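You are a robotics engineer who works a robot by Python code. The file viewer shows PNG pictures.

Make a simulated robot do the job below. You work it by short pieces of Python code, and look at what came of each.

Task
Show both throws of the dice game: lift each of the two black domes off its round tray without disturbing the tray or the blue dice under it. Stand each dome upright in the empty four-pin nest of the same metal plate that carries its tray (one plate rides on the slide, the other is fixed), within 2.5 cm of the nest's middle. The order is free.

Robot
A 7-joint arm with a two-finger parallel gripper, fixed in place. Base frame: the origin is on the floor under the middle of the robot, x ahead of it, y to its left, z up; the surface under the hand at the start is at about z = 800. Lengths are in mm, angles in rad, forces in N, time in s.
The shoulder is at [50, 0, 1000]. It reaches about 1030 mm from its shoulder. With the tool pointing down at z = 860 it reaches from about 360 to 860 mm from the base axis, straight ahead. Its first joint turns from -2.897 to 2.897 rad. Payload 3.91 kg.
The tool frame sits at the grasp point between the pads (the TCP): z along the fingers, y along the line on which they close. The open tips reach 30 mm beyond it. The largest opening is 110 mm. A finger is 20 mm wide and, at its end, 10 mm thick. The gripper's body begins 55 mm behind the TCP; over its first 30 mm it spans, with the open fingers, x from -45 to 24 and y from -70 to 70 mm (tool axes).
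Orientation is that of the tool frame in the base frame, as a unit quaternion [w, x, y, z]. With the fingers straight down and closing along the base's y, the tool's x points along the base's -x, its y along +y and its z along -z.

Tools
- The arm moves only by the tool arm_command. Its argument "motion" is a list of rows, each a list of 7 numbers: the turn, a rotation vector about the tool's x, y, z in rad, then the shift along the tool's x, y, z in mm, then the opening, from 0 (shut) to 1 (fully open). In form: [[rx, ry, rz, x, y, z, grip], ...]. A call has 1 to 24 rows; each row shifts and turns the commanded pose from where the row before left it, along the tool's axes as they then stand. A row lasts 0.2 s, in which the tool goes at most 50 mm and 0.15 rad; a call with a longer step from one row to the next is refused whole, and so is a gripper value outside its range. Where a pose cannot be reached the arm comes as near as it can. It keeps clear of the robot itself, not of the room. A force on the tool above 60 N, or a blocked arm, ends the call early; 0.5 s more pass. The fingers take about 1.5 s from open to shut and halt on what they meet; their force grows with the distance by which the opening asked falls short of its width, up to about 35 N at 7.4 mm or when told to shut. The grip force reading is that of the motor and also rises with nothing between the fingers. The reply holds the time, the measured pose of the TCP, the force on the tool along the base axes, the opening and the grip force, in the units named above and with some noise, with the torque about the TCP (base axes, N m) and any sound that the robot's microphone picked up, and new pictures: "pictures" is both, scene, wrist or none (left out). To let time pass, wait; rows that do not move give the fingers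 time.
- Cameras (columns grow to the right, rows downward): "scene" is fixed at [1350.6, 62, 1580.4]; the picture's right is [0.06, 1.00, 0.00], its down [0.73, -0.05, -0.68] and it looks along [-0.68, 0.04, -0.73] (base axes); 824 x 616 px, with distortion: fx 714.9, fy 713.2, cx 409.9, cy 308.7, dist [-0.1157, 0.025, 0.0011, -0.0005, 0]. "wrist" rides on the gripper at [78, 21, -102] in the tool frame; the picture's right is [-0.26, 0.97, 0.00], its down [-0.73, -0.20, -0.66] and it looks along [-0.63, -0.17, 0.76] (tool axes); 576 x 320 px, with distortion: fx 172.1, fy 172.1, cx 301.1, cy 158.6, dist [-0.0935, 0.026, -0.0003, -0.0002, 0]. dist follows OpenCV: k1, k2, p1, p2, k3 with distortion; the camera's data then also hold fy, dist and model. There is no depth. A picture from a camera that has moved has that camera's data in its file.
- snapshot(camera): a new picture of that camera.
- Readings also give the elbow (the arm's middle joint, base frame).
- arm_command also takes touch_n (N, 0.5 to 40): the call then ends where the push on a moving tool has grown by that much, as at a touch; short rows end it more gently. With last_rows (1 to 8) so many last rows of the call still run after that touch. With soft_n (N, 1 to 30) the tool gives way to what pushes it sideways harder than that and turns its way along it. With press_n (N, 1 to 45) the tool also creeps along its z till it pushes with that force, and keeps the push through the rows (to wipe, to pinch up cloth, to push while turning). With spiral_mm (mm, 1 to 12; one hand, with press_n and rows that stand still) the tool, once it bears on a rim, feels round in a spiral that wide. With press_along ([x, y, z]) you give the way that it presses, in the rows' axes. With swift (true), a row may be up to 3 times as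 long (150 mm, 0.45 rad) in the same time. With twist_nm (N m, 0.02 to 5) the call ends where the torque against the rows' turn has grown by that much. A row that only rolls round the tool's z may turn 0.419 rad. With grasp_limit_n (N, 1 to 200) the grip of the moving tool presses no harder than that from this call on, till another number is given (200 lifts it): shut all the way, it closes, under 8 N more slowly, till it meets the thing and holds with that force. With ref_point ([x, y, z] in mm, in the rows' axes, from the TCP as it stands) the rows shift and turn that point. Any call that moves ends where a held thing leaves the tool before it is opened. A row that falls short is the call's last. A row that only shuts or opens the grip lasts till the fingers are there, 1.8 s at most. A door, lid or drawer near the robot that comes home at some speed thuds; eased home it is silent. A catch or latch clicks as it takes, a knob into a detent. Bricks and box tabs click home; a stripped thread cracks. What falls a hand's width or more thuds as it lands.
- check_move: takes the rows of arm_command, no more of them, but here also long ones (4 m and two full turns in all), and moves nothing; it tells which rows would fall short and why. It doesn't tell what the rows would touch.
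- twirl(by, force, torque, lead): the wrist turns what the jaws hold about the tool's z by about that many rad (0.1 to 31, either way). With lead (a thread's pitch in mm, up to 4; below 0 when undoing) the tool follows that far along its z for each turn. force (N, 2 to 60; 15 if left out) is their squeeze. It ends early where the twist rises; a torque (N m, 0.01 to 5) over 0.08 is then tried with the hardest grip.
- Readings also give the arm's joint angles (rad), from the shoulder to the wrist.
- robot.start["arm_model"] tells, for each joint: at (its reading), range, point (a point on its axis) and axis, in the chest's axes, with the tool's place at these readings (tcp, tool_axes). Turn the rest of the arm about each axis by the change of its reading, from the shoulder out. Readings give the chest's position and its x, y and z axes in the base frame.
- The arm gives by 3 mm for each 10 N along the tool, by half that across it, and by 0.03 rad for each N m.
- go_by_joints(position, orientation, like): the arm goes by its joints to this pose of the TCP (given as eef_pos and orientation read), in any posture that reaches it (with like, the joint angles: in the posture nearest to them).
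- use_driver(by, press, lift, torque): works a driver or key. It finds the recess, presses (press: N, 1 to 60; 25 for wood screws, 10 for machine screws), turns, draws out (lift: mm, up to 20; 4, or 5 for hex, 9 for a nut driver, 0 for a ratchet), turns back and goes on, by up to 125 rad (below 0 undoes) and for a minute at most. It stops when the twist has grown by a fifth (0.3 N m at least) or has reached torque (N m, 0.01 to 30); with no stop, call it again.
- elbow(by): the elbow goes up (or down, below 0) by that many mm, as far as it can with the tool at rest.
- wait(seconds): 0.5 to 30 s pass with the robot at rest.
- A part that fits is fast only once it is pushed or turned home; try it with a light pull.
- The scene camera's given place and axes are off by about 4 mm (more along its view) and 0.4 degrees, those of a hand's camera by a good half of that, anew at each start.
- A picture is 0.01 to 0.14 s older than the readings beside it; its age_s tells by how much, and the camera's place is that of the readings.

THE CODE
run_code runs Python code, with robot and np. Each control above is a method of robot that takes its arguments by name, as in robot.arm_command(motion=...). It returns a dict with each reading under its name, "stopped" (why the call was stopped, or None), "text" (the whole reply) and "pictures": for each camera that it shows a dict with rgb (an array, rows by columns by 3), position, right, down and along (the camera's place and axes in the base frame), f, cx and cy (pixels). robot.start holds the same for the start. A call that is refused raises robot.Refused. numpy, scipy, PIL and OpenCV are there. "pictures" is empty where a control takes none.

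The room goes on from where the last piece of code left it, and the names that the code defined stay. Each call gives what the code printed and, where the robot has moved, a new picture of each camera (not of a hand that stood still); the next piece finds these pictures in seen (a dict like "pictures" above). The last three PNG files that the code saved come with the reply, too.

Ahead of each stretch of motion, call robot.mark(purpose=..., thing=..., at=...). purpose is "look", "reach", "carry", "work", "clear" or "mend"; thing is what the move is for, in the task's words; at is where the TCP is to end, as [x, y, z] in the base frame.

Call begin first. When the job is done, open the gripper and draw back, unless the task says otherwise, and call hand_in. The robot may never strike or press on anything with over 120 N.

Request:
begin()

```text
The code runs in /workdir/runs/start0.
time: 0.0
eef_pos: [522.1, -83.6, 1101.1]
orientation: [0.001, 0.0, 1.0, 0.0]
wrist_force: [-0.2, -0.6, -0.3]
moment: [-0.03, 0.03, 0.04]
finger_gap: 110.0
finger_force: 0.1
joint angles: [0.15, 0.127, -0.028, 1.81, 0.003, 1.206, -0.178]
elbow: [142.7, -12.6, 1411.7]
chest position: [-1.4, -0.5, 1000.2]
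chest axes: [[1.0, -0.0002, -0.0001], [0.0002, 1.0, 0.0], [0.0001, 0.0, 1.0]]
at 0 s; pictures: scene, wrist
```

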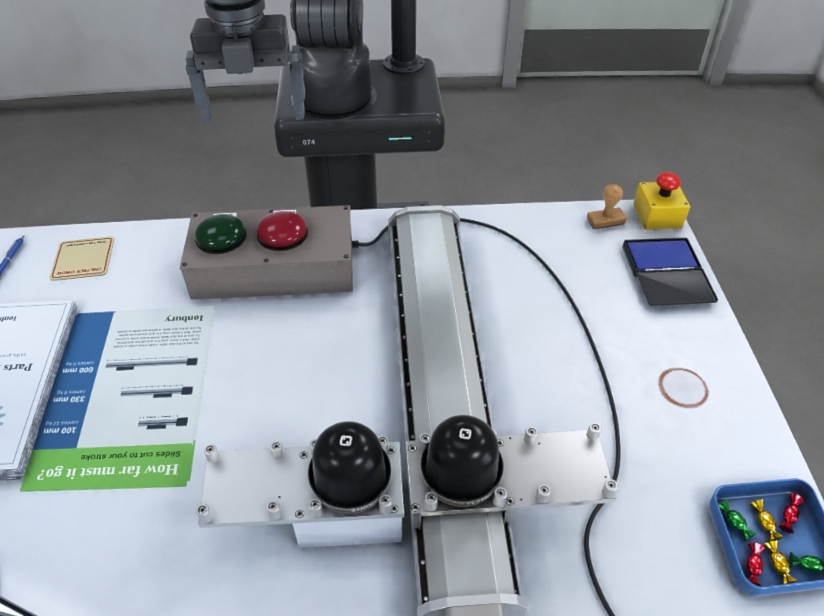

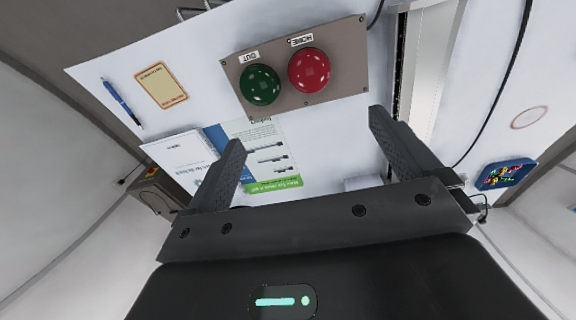

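```python
import cv2, numpy as np
from PIL import Image
s=robot.start
print(s.keys())
for k,v in s.items():
    if k not in('pictures',): print(k,v)
for c,p in s['pictures'].items():
    print(c,{k:v for k,v in p.items() if k!='rgb'})
im=s['pictures']['scene']['rgb']
def crop(im,x0,y0,x1,y1,sc,name):
    c=cv2.resize(im[y0:y1,x0:x1],None,fx=sc,fy=sc,interpolation=cv2.INTER_CUBIC)
    Image.fromarray(c).save(name)
crop(im,180,400,420,560,5,'a.png')
crop(im,395,400,635,560,5,'b.png')
```

```text
dict_keys(['stopped', 'text', 'time', 'eef_pos', 'orientation', 'wrist_force', 'moment', 'finger_gap', 'finger_force', 'joint angles', 'elbow', 'chest position', 'chest axes', 'pictures', 'arm_model'])
stopped None
text time: 0.0
eef_pos: [522.1, -83.6, 1101.1]
orientation: [0.001, 0.0, 1.0, 0.0]
wrist_force: [-0.2, -0.6, -0.3]
moment: [-0.03, 0.03, 0.04]
finger_gap: 110.0
finger_force: 0.1
joint angles: [0.15, 0.127, -0.028, 1.81, 0.003, 1.206, -0.178]
elbow: [142.7, -12.6, 1411.7]
chest position: [-1.4, -0.5, 1000.2]
chest axes: [[1.0, -0.0002, -0.0001], [0.0002, 1.0, 0.0], [0.0001, 0.0, 1.0]]
time 0.0
eef_pos [522.1, -83.6, 1101.1]
orientation [0.001, 0.0, 1.0, 0.0]
wrist_force [-0.2, -0.6, -0.3]
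moment [-0.03, 0.03, 0.04]
finger_gap 110.0
finger_force 0.1
joint angles [0.15, 0.127, -0.028, 1.81, 0.003, 1.206, -0.178]
elbow [142.7, -12.6, 1411.7]
chest position [-1.4, -0.5, 1000.2]
chest axes [[1.0, -0.0002, -0.0001], [0.0002, 1.0, 0.0], [0.0001, 0.0, 1.0]]
arm_model {'at': [0.1494, 0.12689, -0.02827, 1.80956, 0.00384, 1.20532, -0.17855], 'range': [[-2.86234, 2.86234], [-1.46608, 2.05949], [-2.56563, 2.56563], [0.03491, 2.56563], [-2.86234, 2.86234], [-2.00713, 2.00713], [-3.00197, 3.00197]], 'point': [[50.0, 0.0, -179.8], [49.9, 0.0, 0.2], [65.7, -2.4, 125.2], [141.1, -14.9, 411.9], [272.7, -38.5, 403.1], [522.7, -83.7, 305.9], [522.7, -83.7, 235.9]], 'axis': [[0.0001, 0.0, -1.0], [0.1489, 0.9889, 0.0], [0.125, -0.0188, 0.992], [0.1766, 0.9843, -0.0036], [0.919, -0.1661, -0.3575], [0.1779, 0.984, 0.0], [-0.0001, 0.0, -1.0]], 'slides': [False, False, False, False, False, False, False], 'tcp': [522.7, -83.7, 100.9], 'tool_axes': [[-1.0, 0.0002, 0.0001], [0.0002, 1.0, 0.0], [-0.0001, 0.0, -1.0]]}
scene {'position': array([1350.6,   62. , 1580.4]), 'right': array([0.0625, 0.998 , 0.    ]), 'down': array([ 0.7333, -0.046 , -0.6784]), 'along': array([-0.677 ,  0.0424, -0.7347]), 'f': 714.9, 'cx': 409.9, 'cy': 308.7, 'fy': 713.2, 'dist': array([-0.1157,  0.025 ,  0.0011, -0.0005,  0.    ]), 'model': 'radial', 'age_s': 0.08}
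wrist {'position': array([ 445. ,  -62.9, 1201.6]), 'right': array([2.580e-01, 9.662e-01, 6.000e-04]), 'down': array([ 0.73  , -0.1954,  0.6549]), 'along': array([ 0.6328, -0.1685, -0.7557]), 'f': 172.1, 'cx': 301.1, 'cy': 158.6, 'fy': 172.1, 'dist': array([-0.0935,  0.026 , -0.0003, -0.0002,  0.    ]), 'model': 'radial', 'age_s': 0.019}
at 0 s; pictures: a.png, b.png
```

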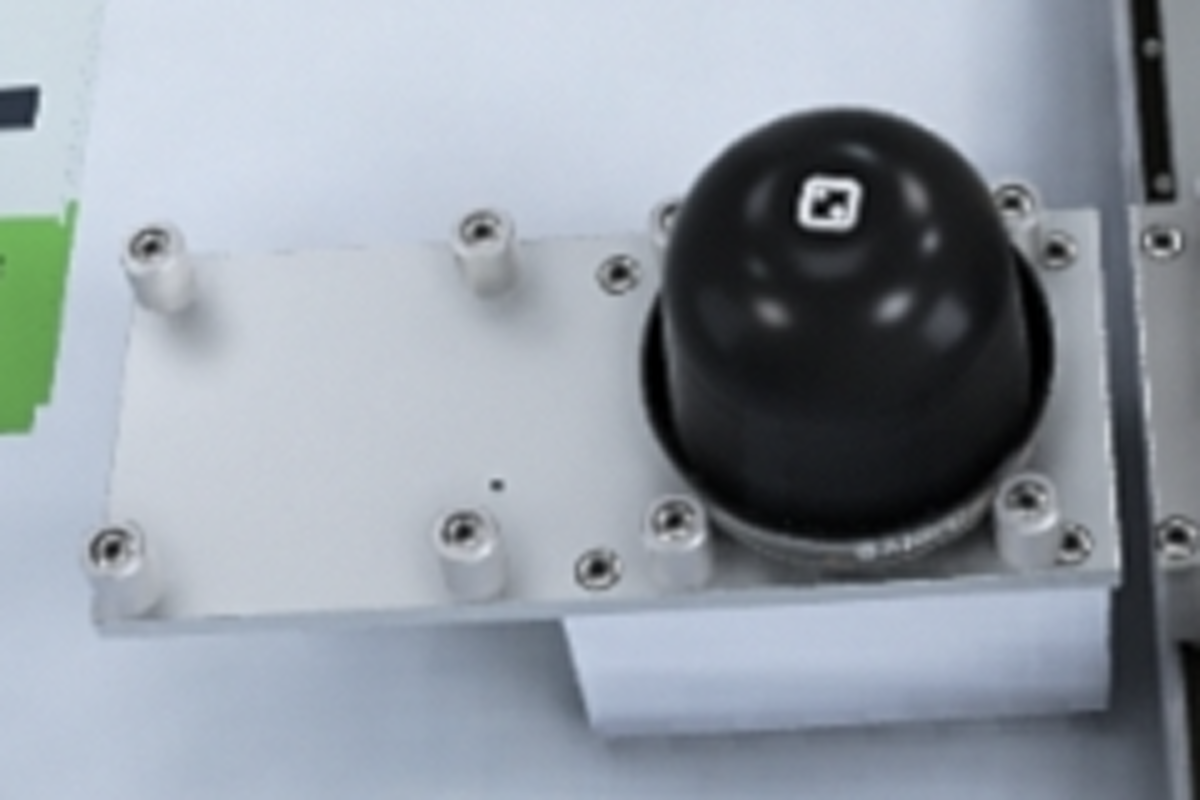

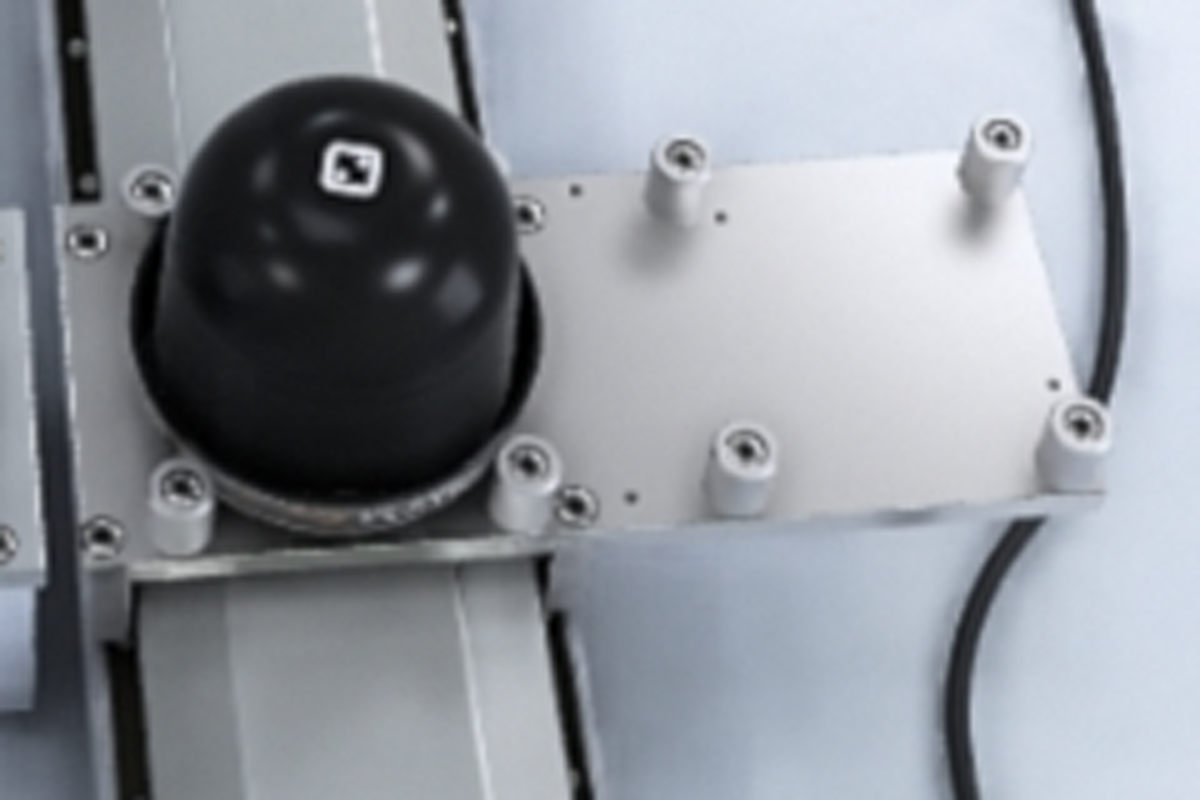

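```python
def K(p): return np.array([[p['f'],0,p['cx']],[0,p.get('fy',p['f']),p['cy']],[0,0,1.]])
def Rm(p): return np.array([p['right'],p['down'],p['along']],float)
def ray(p,u,v):
    n=cv2.undistortPointsIter(np.array([[[u,v]]],float),K(p),np.array(p['dist'],float),None,None,(3,100,1e-9))[0,0]
    d=Rm(p).T@np.array([n[0],n[1],1]); return np.array(p['position'],float),d/np.linalg.norm(d)
def onz(p,u,v,z):
    o,d=ray(p,u,v); return o+d*(z-o[2])/d[2]
def proj(p,P):
    P=np.atleast_2d(P).astype(float); c=(P-p['position'])@Rm(p).T
    return cv2.projectPoints(c,np.zeros(3),np.zeros(3),K(p),np.array(p['dist'],float))[0][:,0]
S=s['pictures']['scene']; W0=s['pictures']['wrist']
A=lambda x,y:(180+(x+.5)/5-.5,400+(y+.5)/5-.5)
B=lambda x,y:(395+(x+.5)/5-.5,400+(y+.5)/5-.5)
np.set_printoptions(precision=1,suppress=True)
print('ped bottom',onz(S,*A(595,737),800),onz(S,*A(1106,708),800))
for z in (840,850,860,870,880,890):
    print(z,'plate corners',onz(S,*A(95,622),z),onz(S,*A(1118,570),z),onz(S,*A(1098,210),z),onz(S,*A(562,618),z))
pinsA=[(152,245),(483,232),(113,548),(465,532),(677,521),(1026,500),(1012,203)]
pinsB=[(683,158),(1001,136),(746,450),(1081,425),(182,486),(528,464),(151,189)]
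for z in (880,890,900):
    print(z)
    for q in pinsA: print(' A',onz(S,*A(*q),z))
    for q in pinsB: print(' B',onz(S,*B(*q),z))
crop(W0['rgb'],200,0,576,240,3,'a.png')
```

```text
ped bottom [996.  -43.8 800. ] [995.5  73.8 800. ]
840 plate corners [ 981.6 -151.9  840. ] [980.8  77.6 840. ] [885.8  78.2 840. ] [985.5 -46.8 840. ]
850 plate corners [ 986.6 -149.   850. ] [985.8  77.4 850. ] [892.1  78.  850. ] [990.4 -45.3 850. ]
860 plate corners [ 991.6 -146.1  860. ] [990.8  77.2 860. ] [898.4  77.7 860. ] [995.4 -43.8 860. ]
870 plate corners [ 996.6 -143.2  870. ] [995.8  77.  870. ] [904.7  77.5 870. ] [1000.3  -42.3  870. ]
880 plate corners [1001.5 -140.3  880. ] [1000.8   76.8  880. ] [910.9  77.3 880. ] [1005.2  -40.9  880. ]
890 plate corners [1006.5 -137.4  890. ] [1005.8   76.6  890. ] [917.2  77.1 890. ] [1010.2  -39.4  890. ]
880
 A [ 908.2 -138.9  880. ]
 A [908.7 -63.  880. ]
 A [ 984.3 -138.5  880. ]
 A [984.1 -62.6 880. ]
 A [983.8 -17.  880. ]
 A [983.1  58.  880. ]
 A [907.9  57.8 880. ]
 B [907.  230.5 880. ]
 B [906.4 306.2 880. ]
 B [982.8 231.3 880. ]
 B [982.5 306.6 880. ]
 B [982.9 107.9 880. ]
 B [982.7 183.2 880. ]
 B [907.1 106.9 880. ]
890
 A [ 914.6 -136.   890. ]
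 A [915.  -61.2 890. ]
 A [ 989.6 -135.7  890. ]
 A [989.3 -60.8 890. ]
 A [989.1 -15.9 890. ]
 A [988.4  58.  890. ]
 A [914.2  57.8 890. ]
 B [913.3 228.1 890. ]
 B [912.7 302.7 890. ]
 B [988.  228.9 890. ]
 B [987.7 303.1 890. ]
 B [988.2 107.2 890. ]
 B [988.  181.5 890. ]
 B [913.5 106.2 890. ]
900
 A [ 920.9 -133.1  900. ]
 A [921.3 -59.4 900. ]
 A [ 994.8 -132.8  900. ]
 A [994.5 -59.  900. ]
 A [994.3 -14.8 900. ]
 A [993.6  58.1 900. ]
 A [920.5  57.9 900. ]
 B [919.7 225.7 900. ]
 B [919.  299.2 900. ]
 B [993.3 226.5 900. ]
 B [993.  299.6 900. ]
 B [993.4 106.5 900. ]
 B [993.2 179.8 900. ]
 B [919.8 105.6 900. ]
at 0 s; pictures: a.png
```

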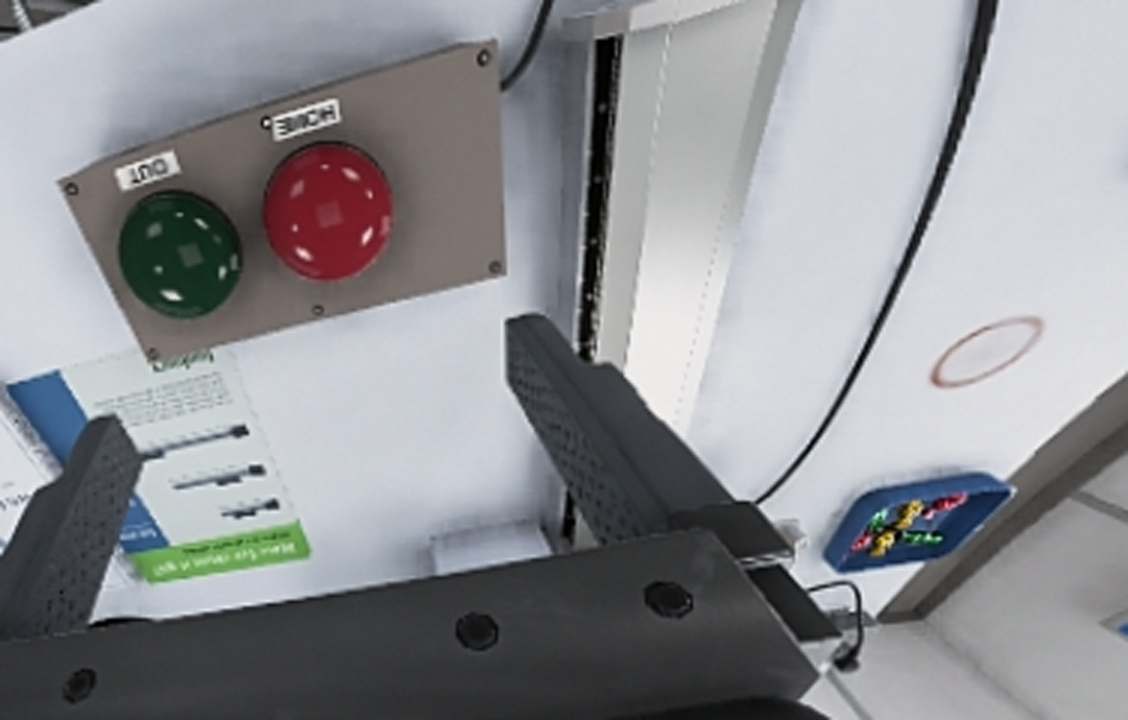

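```python
def avg(cam,n=10):
    ims=[]
    for i in range(n):
        r=robot.snapshot(camera=cam); p=r['pictures'][cam]; ims.append(p['rgb'].astype(float))
    p=dict(p); p['rgbf']=np.mean(ims,0); p['rgb']=p['rgbf'].round().astype(np.uint8); return p
S=avg('scene',12)
g=(255*(S['rgbf']/255)**0.55).astype(np.uint8)
crop(g,295,410,405,530,9,'a.png')
crop(g,410,405,520,525,9,'b.png')
```

```text
at 0 s; pictures: a.png, b.png
```

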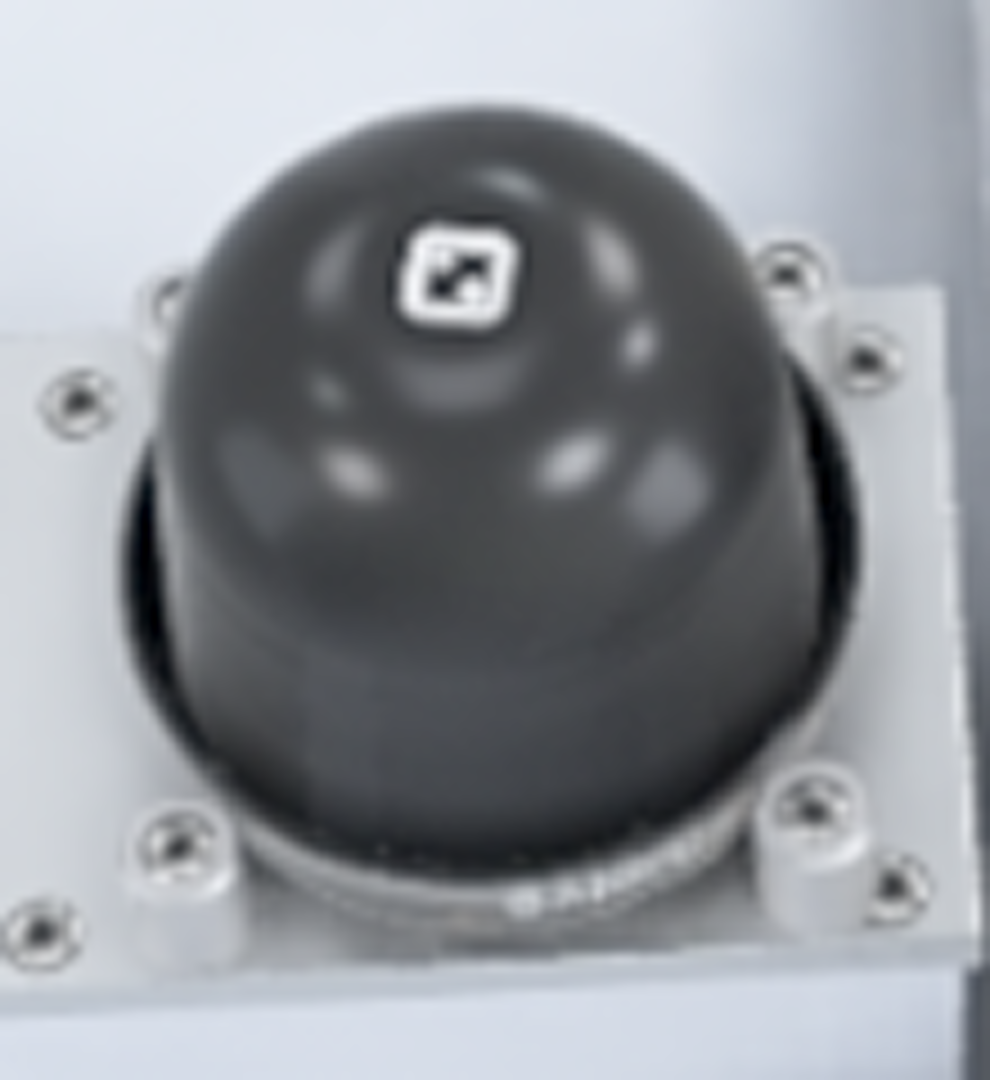

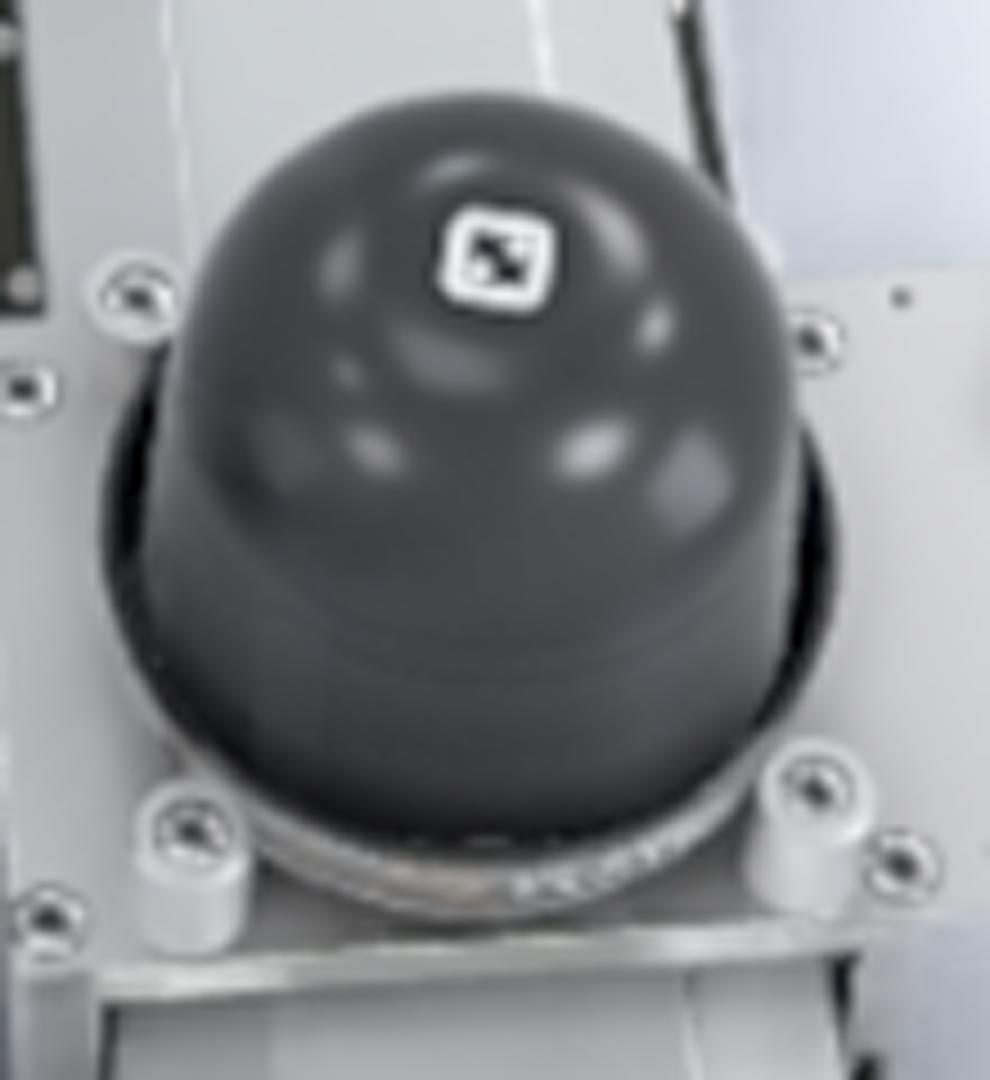

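```python
A9=lambda x,y:(295+(x+.5)/9-.5,410+(y+.5)/9-.5)
B9=lambda x,y:(410+(x+.5)/9-.5,405+(y+.5)/9-.5)
for z in (945,950,955,960,965): print(z,onz(S,*A9(459,277),z),onz(S,*B9(498,260),z))
def circ(c,r,z,n=90):
    t=np.linspace(0,2*np.pi,n); return np.c_[c[0]+r*np.cos(t),c[1]+r*np.sin(t),np.full(n,z)]
def overlay(p,curves,box,sc,name,gam=0.6):
    x0,y0,x1,y1=box
    g=(255*(p['rgb'][y0:y1,x0:x1]/255.)**gam).astype(np.uint8)
    c=cv2.resize(g,None,fx=sc,fy=sc,interpolation=cv2.INTER_CUBIC)
    for P,col in curves:
        q=(proj(p,P)-[x0,y0]+.5)*sc-.5
        if len(q)==1: cv2.circle(c,tuple(q[0].round().astype(int).tolist()),3,col,-1)
        else: cv2.polylines(c,[q.round().astype(np.int32)],False,col,1,cv2.LINE_AA)
    Image.fromarray(c).save(name)
cA=np.array([947.8,20.7]); cB=np.array([947.2,144.7])
cur=[]
for c in (cA,cB):
    cur+=[(circ(c,45,884),(255,0,0)),(circ(c,41,866),(255,255,0)),(circ(c,41,884),(0,255,0)),(circ(c,38,918),(0,255,255)),(circ(c,33,938),(255,0,255)),(circ(c,24,950),(255,0,255))]
    for sx in(-1,1):
        for sy in(-1,1):
            cur+=[(circ(c+[37.6*sx,37.6*sy],6.7,z),(255,128,0)) for z in(866,884)]
overlay(S,cur,(295,410,405,530),9,'a.png');overlay(S,cur,(410,405,520,525),9,'b.png')
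```

```text
945 [946.8  20.4 945. ] [946.2 144.9 945. ]
950 [950.   20.7 950. ] [949.4 144.3 950. ]
955 [953.2  21.1 955. ] [952.5 143.6 955. ]
960 [956.4  21.4 960. ] [955.7 143.  960. ]
965 [959.6  21.7 965. ] [958.9 142.3 965. ]
at 0 s; pictures: a.png, b.png
```

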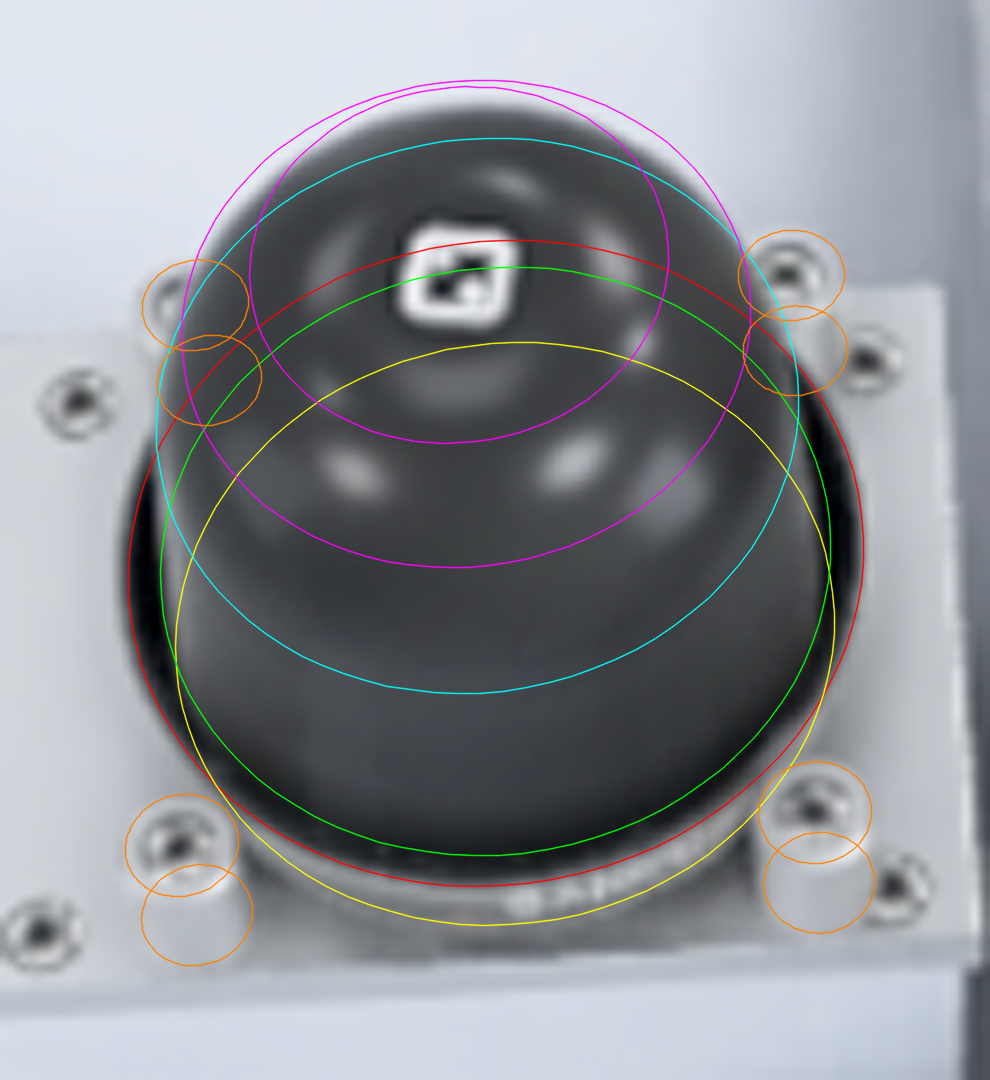

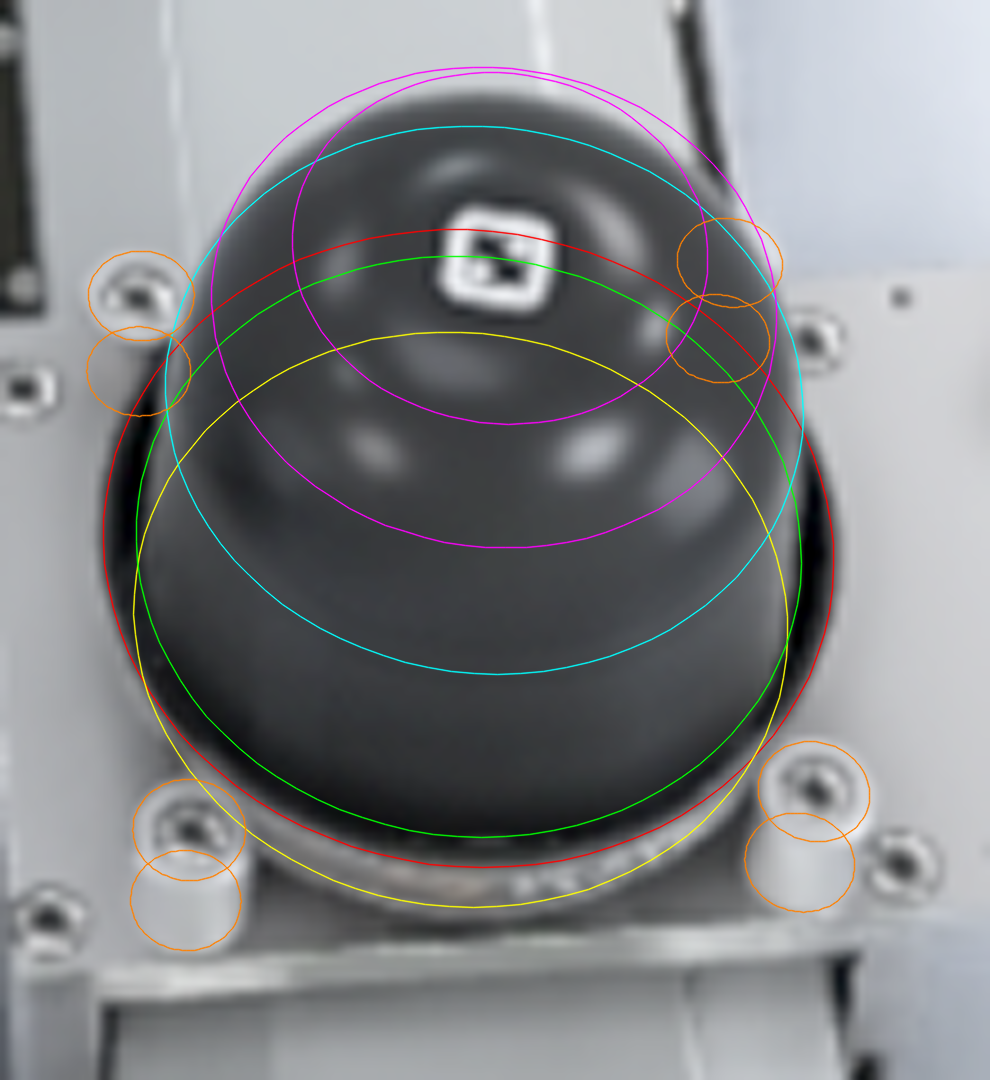

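```python
from scipy.spatial.transform import Rotation as Rot, Slerp
def q2R(q): return Rot.from_quat([q[1],q[2],q[3],q[0]])
def tilt(th,yaw=0):
    th=np.radians(th); z=np.array([np.sin(th),0,-np.cos(th)]); y=np.array([0,1.,0]); x=np.cross(y,z)
    return Rot.from_euler('z',yaw,degrees=True)*Rot.from_matrix(np.c_[x,y,z])
def rows_from(p0,R0,poses):
    rows=[];p=np.array(p0,float);R=R0
    for (pn,Rn,g) in poses:
        rows.append([*map(float,(R.inv()*Rn).as_rotvec()),*map(float,R.inv().apply(np.array(pn)-p)),float(g)]); p=np.array(pn,float);R=Rn
    return rows
RT=tilt(50); zt=RT.apply([0,0,1])
nA=np.mean([onz(S,*A(*q),884) for q in pinsA[:4]],0); nB=np.mean([onz(S,*B(*q),884) for q in pinsB[:4]],0)
print(nA,nB)
G=lambda c,h=912,back=12: np.array([c[0],c[1],h])-back*zt
p0=np.array(s['eef_pos']);R0=q2R(s['orientation'])
up=np.array([0,0,55.])
way=[G(cA)-80*zt,G(cA),G(cA)+up,G(nA)+up,G(nA,906),G(nA)-100*zt,G(cB)-100*zt,G(cB),G(cB)+up,G(nB)+up,G(nB,906),G(nB)-100*zt]
r=robot.check_move(motion=rows_from(p0,R0,[(w,RT,1) for w in way])); print(r['text'])
```

```text
[948.6 -99.8 884. ] [947.  267.5 884. ]
every row is in reach
at 0 s; pictures: scene, wrist
```

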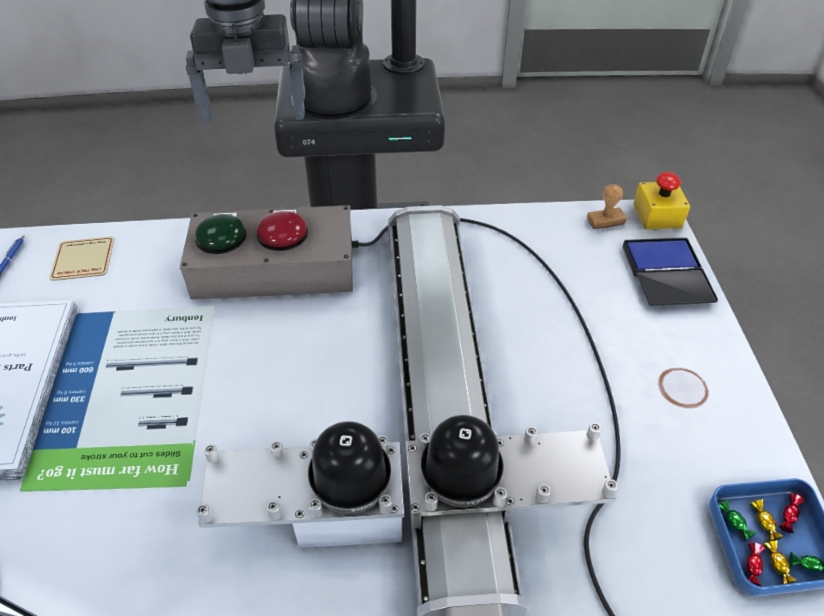

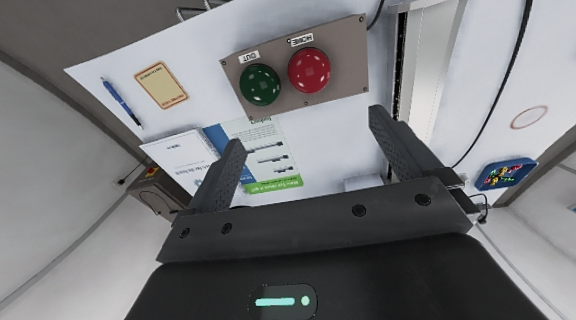

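```python
def ease(n): 
    t=np.arange(1,n+1)/n; return 0.5-0.5*np.cos(np.pi*t)
def line(p0,R0,p1,R1,n,g0,g1=None):
    g1=g0 if g1 is None else g1
    sl=Slerp([0,1],Rot.concatenate([R0,R1]))
    return [(np.array(p0)+(np.array(p1)-p0)*e,sl(min(e,1.0)),g0+(g1-g0)*e) for e in ease(n)]
pre=G(cA)-70*zt
robot.mark(purpose='reach',thing='black dome on the fixed plate',at=G(cA).tolist())
r=robot.arm_command(motion=rows_from(p0,R0,line(p0,R0,pre,RT,15,1)))
print(pre,r['text'])
cmd=pre.copy()
```

```text
[885.   20.7 964.7] time: 3.5
eef_pos: [884.9, 20.2, 962.8]
orientation: [0.423, 0.0, 0.906, 0.0]
wrist_force: [0.4, -0.2, -0.2]
moment: [-0.03, -0.01, 0.02]
finger_gap: 110.0
finger_force: 0.1
joint angles: [-0.059, 0.766, -0.047, 1.37, 0.012, 0.134, 0.03]
elbow: [370.9, 16.5, 1276.8]
joints allow a turn about the tool's z of: [4.014, -4.014]
chest position: [-1.4, -0.5, 1000.2]
chest axes: [[1.0, -0.0002, -0.0001], [0.0002, 1.0, 0.0], [0.0001, 0.0, 1.0]]
at 3 s; pictures: scene, wrist
```

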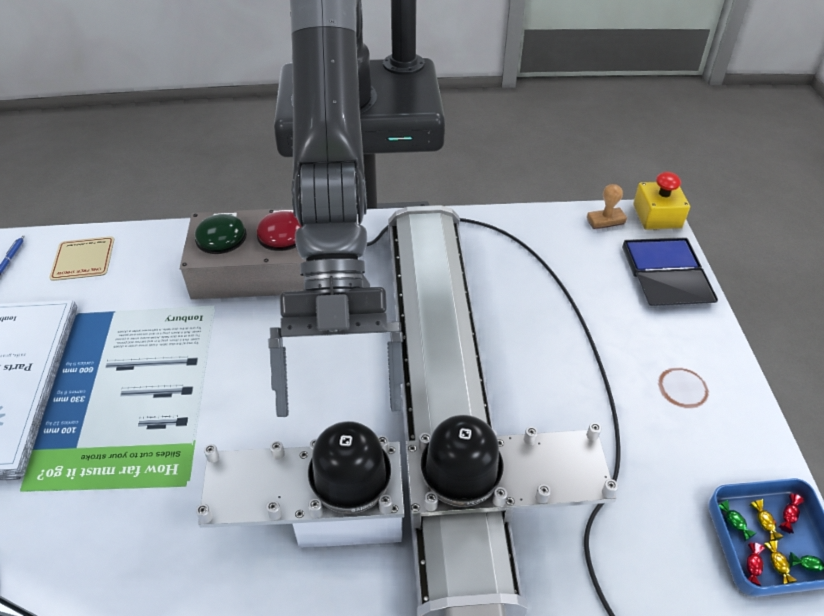

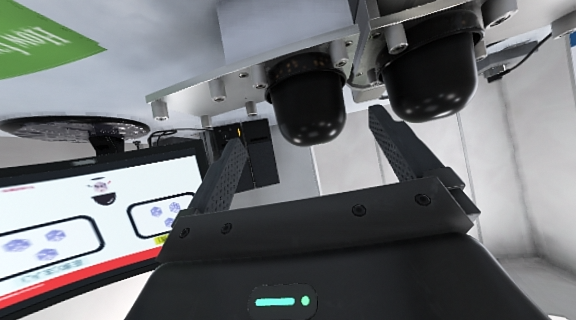

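```python
W1=avg('wrist',10); S1=avg('scene',10)
r1=r; p1=np.array(r['eef_pos']);R1=q2R(r['orientation'])
def model(cs,ns,dz=0):
    cur=[]
    for c in cs:
        cur+=[(circ(c,45,884.5+dz),(255,0,0)),(circ(c,37,915+dz),(0,255,255)),(circ(c,3,947+dz),(255,0,255))]
    for c in list(cs)+list(ns):
        for sx in(-1,1):
            for sy in(-1,1):
                cur+=[(circ(np.array(c[:2])+[37.6*sx,37.6*sy],6.7,z+dz),(255,128,0)) for z in(884,)]
    return cur
def fingers(p,R,gap):
    out=[]
    for sg in(-1,1):
        for yy in (gap/2,):
            P=np.array([[-10,sg*yy,-50],[-10,sg*yy,30],[10,sg*yy,30],[10,sg*yy,-50]])
            out.append((p+R.apply(P),(0,255,0)))
    return out
overlay(W1,model([cA,cB],[nA,nB])+fingers(p1,R1,110),(130,0,360,200),5,'a.png')
overlay(W1,model([cA,cB],[nA,nB])+fingers(p1,R1,110),(340,0,576,200),5,'b.png')
overlay(S1,fingers(p1,R1,110),(255,300,420,430),7,'c.png')
print({k:v for k,v in W1.items() if k not in('rgb','rgbf')})
```

```text
{'position': array([758.4,  40.6, 967.7]), 'right': array([0.2, 1. , 0.2]), 'down': array([-0. , -0.2,  1. ]), 'along': array([ 1. , -0.2, -0. ]), 'f': 172.1, 'cx': 301.1, 'cy': 158.6, 'fy': 172.1, 'dist': array([-0.1,  0. , -0. , -0. ,  0. ]), 'model': 'radial', 'age_s': 0.02}
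at 3 s; pictures: a.png, b.png, c.png
```

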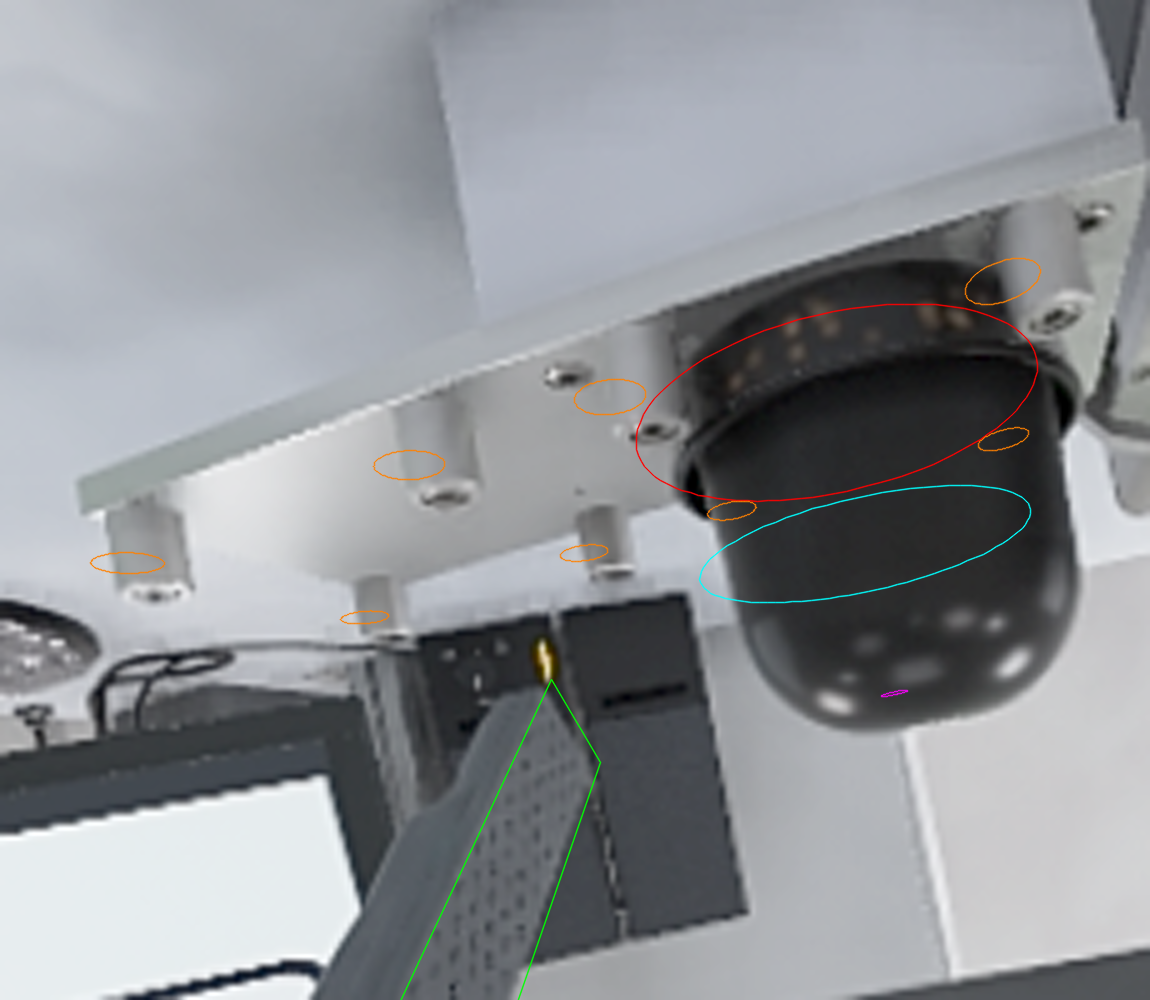

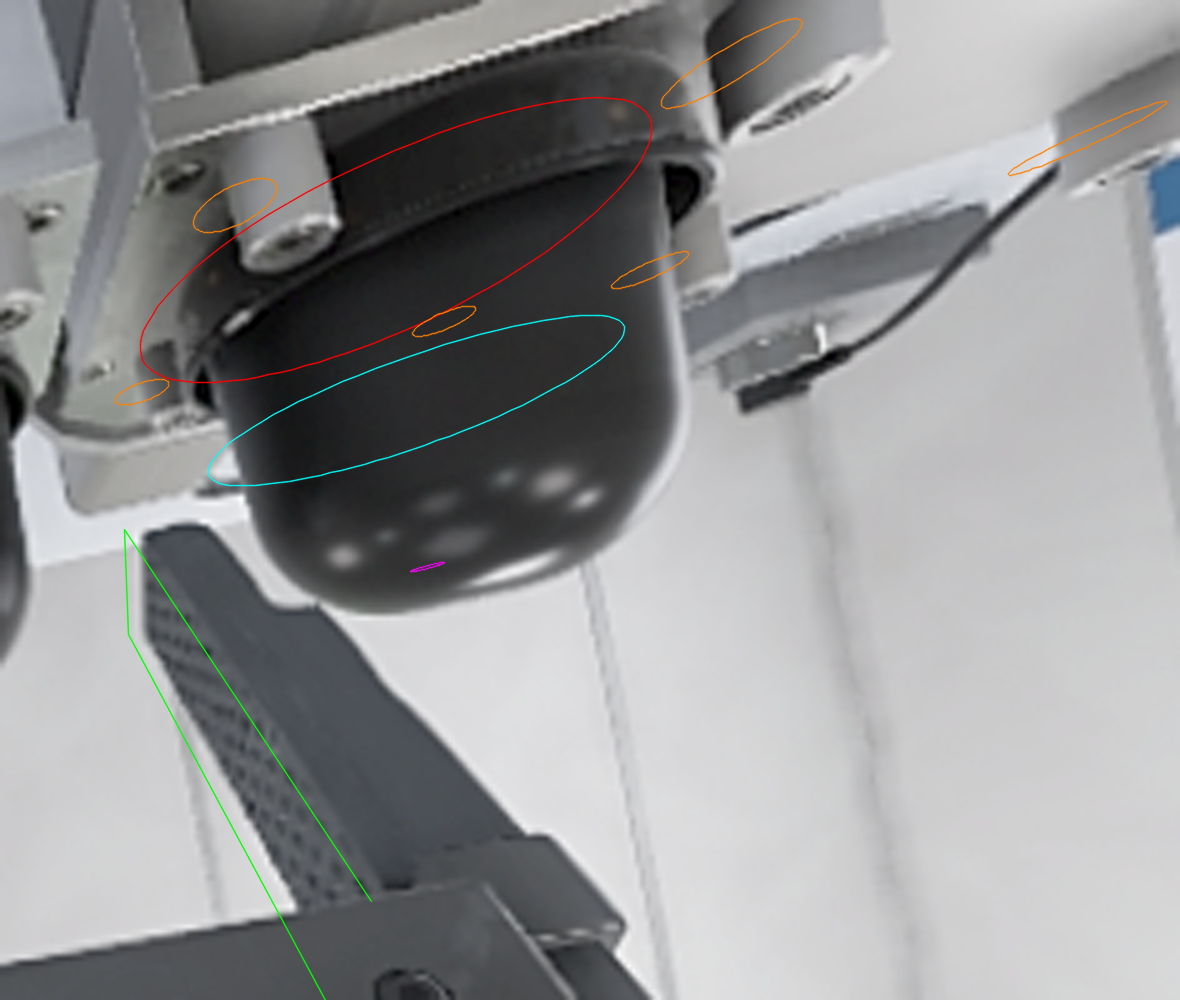

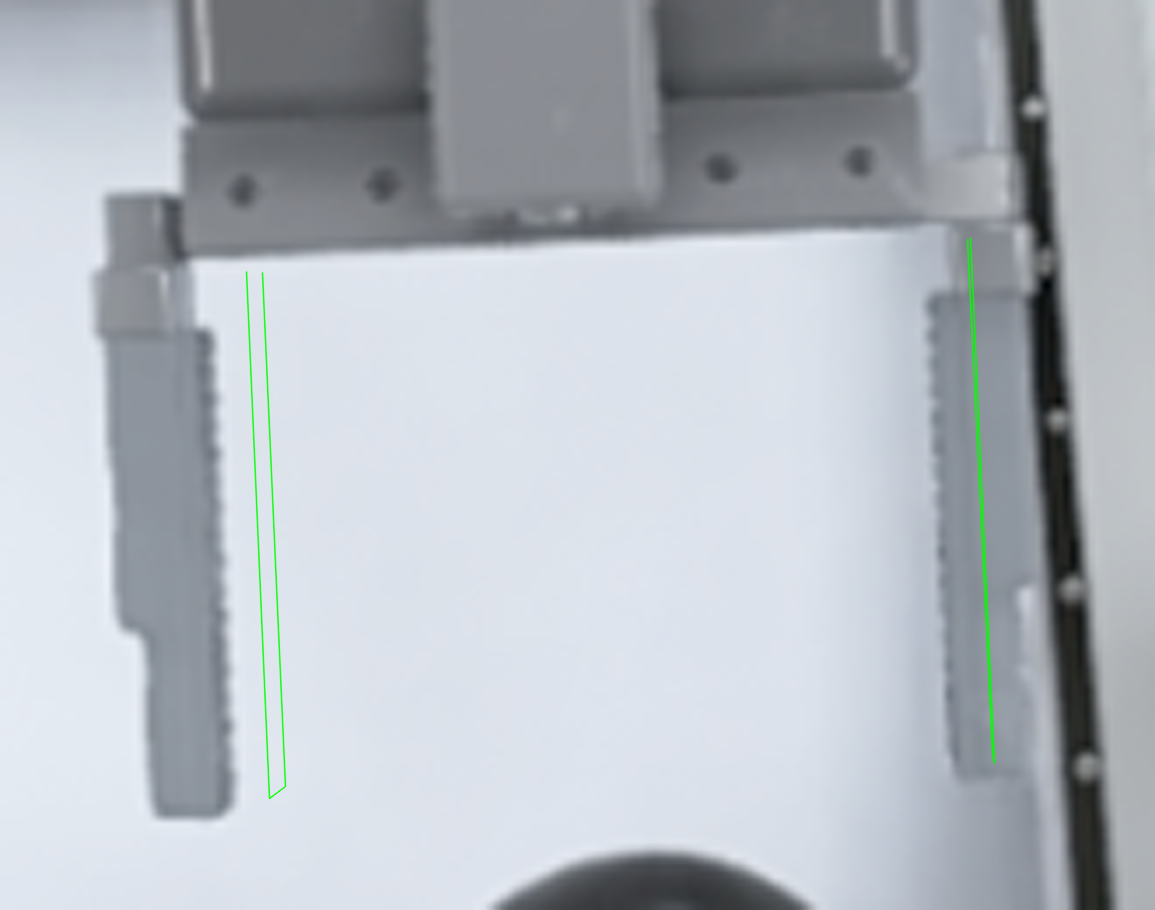

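```python
from scipy.optimize import least_squares
wa=lambda x,y:(130+(x+.5)/5-.5,(y+.5)/5-.5)
wb=lambda x,y:(340+(x+.5)/5-.5,(y+.5)/5-.5)
sc_=lambda x,y:(255+(x+.5)/7-.5,300+(y+.5)/7-.5)
pairs=[(A(152,245),wa(158,595)),(A(483,232),wa(448,496)),(A(113,548),wa(391,637)),(A(465,532),wa(612,572)),
 (A(1012,203),wa(1054,317)),(B(151,189),wb(291,243)),(B(182,486),wb(180,418)),
 (A(619,273),wa(567,376)),(A(1057,248),wa(1095,217)),(B(88,240),wb(183,177)),(B(103,536),wb(96,371)),(A(497,485),wa(580,491))]
def adj(p,d):
    q=dict(p); Rr=Rot.from_rotvec(d[3:6]); q['position']=np.array(p['position'])+d[:3]
    for k in('right','down','along'): q[k]=Rr.apply(p[k])
    return q
T=lambda P:p1+R1.apply(P)
def res(x):
    s_=adj(S,x[:6]); w_=adj(W1,x[6:12]); P=x[12:].reshape(-1,3)
    e=[((proj(s_,P)-[a for a,b in pairs])/0.35).ravel(),((proj(w_,P)-[b for a,b in pairs])/0.4).ravel()]
    e+=[Rm(S)@x[:3]/[3,3,6],x[3:6]/0.005,x[6:9]/1.7,x[9:12]/0.003]
    e+=[(P[:7,2]-P[:7,2].mean())/0.4]
    f=proj(s_,T([[8,-55,28],[8,55,28],[-8,-60,30],[-8,60,30]]))
    e+=[np.array([f[0,0]-sc_(234,805)[0],f[1,0]-sc_(953,765)[0]])/0.5,np.array([f[2,1]-sc_(190,818)[1],f[3,1]-sc_(990,779)[1]])/0.8]
    f=proj(w_,T([[0,-55,30],[0,55,30]]))
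    e+=[((f-[wa(570,725),wb(146,585)])/1.2).ravel()]
    return np.concatenate(e)
x0=np.r_[np.zeros(12),np.array([onz(S,*a,880) for a,b in pairs]).ravel()]
o=least_squares(res,x0,x_scale=np.r_[[1,1,1,.001,.001,.001]*2,np.ones(len(x0)-12)])
np.set_printoptions(precision=2,suppress=True)
print(o.cost,o.x[:3],np.degrees(o.x[3:6]),o.x[6:9],np.degrees(o.x[9:12])); print(o.x[12:].reshape(-1,3)); print(o.fun)
dS=o.x[:6]; dW=o.x[6:12]
Sa=adj(S,dS); Wa=adj(W1,dW); zp=o.x[12:].reshape(-1,3)[:7,2].mean()
PA=np.array([onz(Sa,*A(*q),zp) for q in pinsA]);PB=np.array([onz(Sa,*B(*q),zp) for q in pinsB])
nA=PA[:4].mean(0);nB=PB[:4].mean(0);cA=((PA[4]+PA[6])/2)[:2];cB=((PB[5]+PB[6])/2)[:2]
print(zp,nA,nB,cA,cB)
overlay(Wa,model([cA,cB],[nA,nB],zp-884)+fingers(p1,R1,110),(250,30,370,170),8,'a.png')
overlay(Wa,model([cA,cB],[nA,nB],zp-884)+fingers(p1,R1,110),(350,0,520,140),7,'b.png')
```

```text
12.428465458974767 [-2.26  1.78 -2.19] [ 0.25  0.18 -0.25] [ 3.85 -1.08 -1.67] [ 0.02 -0.1   0.03]
[[ 912.18 -128.14  892.81]
 [ 912.41  -53.97  892.49]
 [ 986.62 -127.97  892.41]
 [ 986.19  -53.89  892.15]
 [ 911.86   64.36  892.44]
 [ 911.29  112.62  892.46]
 [ 985.8   113.21  892.53]
 [ 914.36  -25.47  875.7 ]
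 [ 913.74   74.84  875.7 ]
 [ 913.08   98.8   875.53]
 [ 987.43   96.41  875.18]
 [ 966.52  -50.32  875.43]]
[-0.19  0.16 -0.28 -0.13  0.35  0.21 -0.19 -0.3  -0.4   0.05 -0.23  0.11
 -0.27  0.15 -0.65 -0.21  1.45 -0.37  0.75 -0.3  -0.51  0.15 -0.03 -0.01
 -0.01 -0.89  0.25 -0.21 -0.48  0.61  0.51  0.79  0.36 -0.01  0.21  0.03
  0.34 -0.15  0.59 -0.3  -1.25  0.14 -0.65  0.01  0.7  -0.05  0.03 -0.02
  0.54 -0.08  0.54  0.86  0.61 -0.89  2.27 -0.64 -0.98  0.13 -0.56  0.18
  0.84  0.06 -0.15 -0.8  -0.07 -0.03  0.14  1.14 -0.68  0.55  0.41  0.41
  0.41 -1.2   0.09]
892.4697621768335 [949.42 -90.97 892.47] [948.47 271.45 892.47] [949.16  27.67] [948.52 150.01]
at 3 s; pictures: a.png, b.png
```

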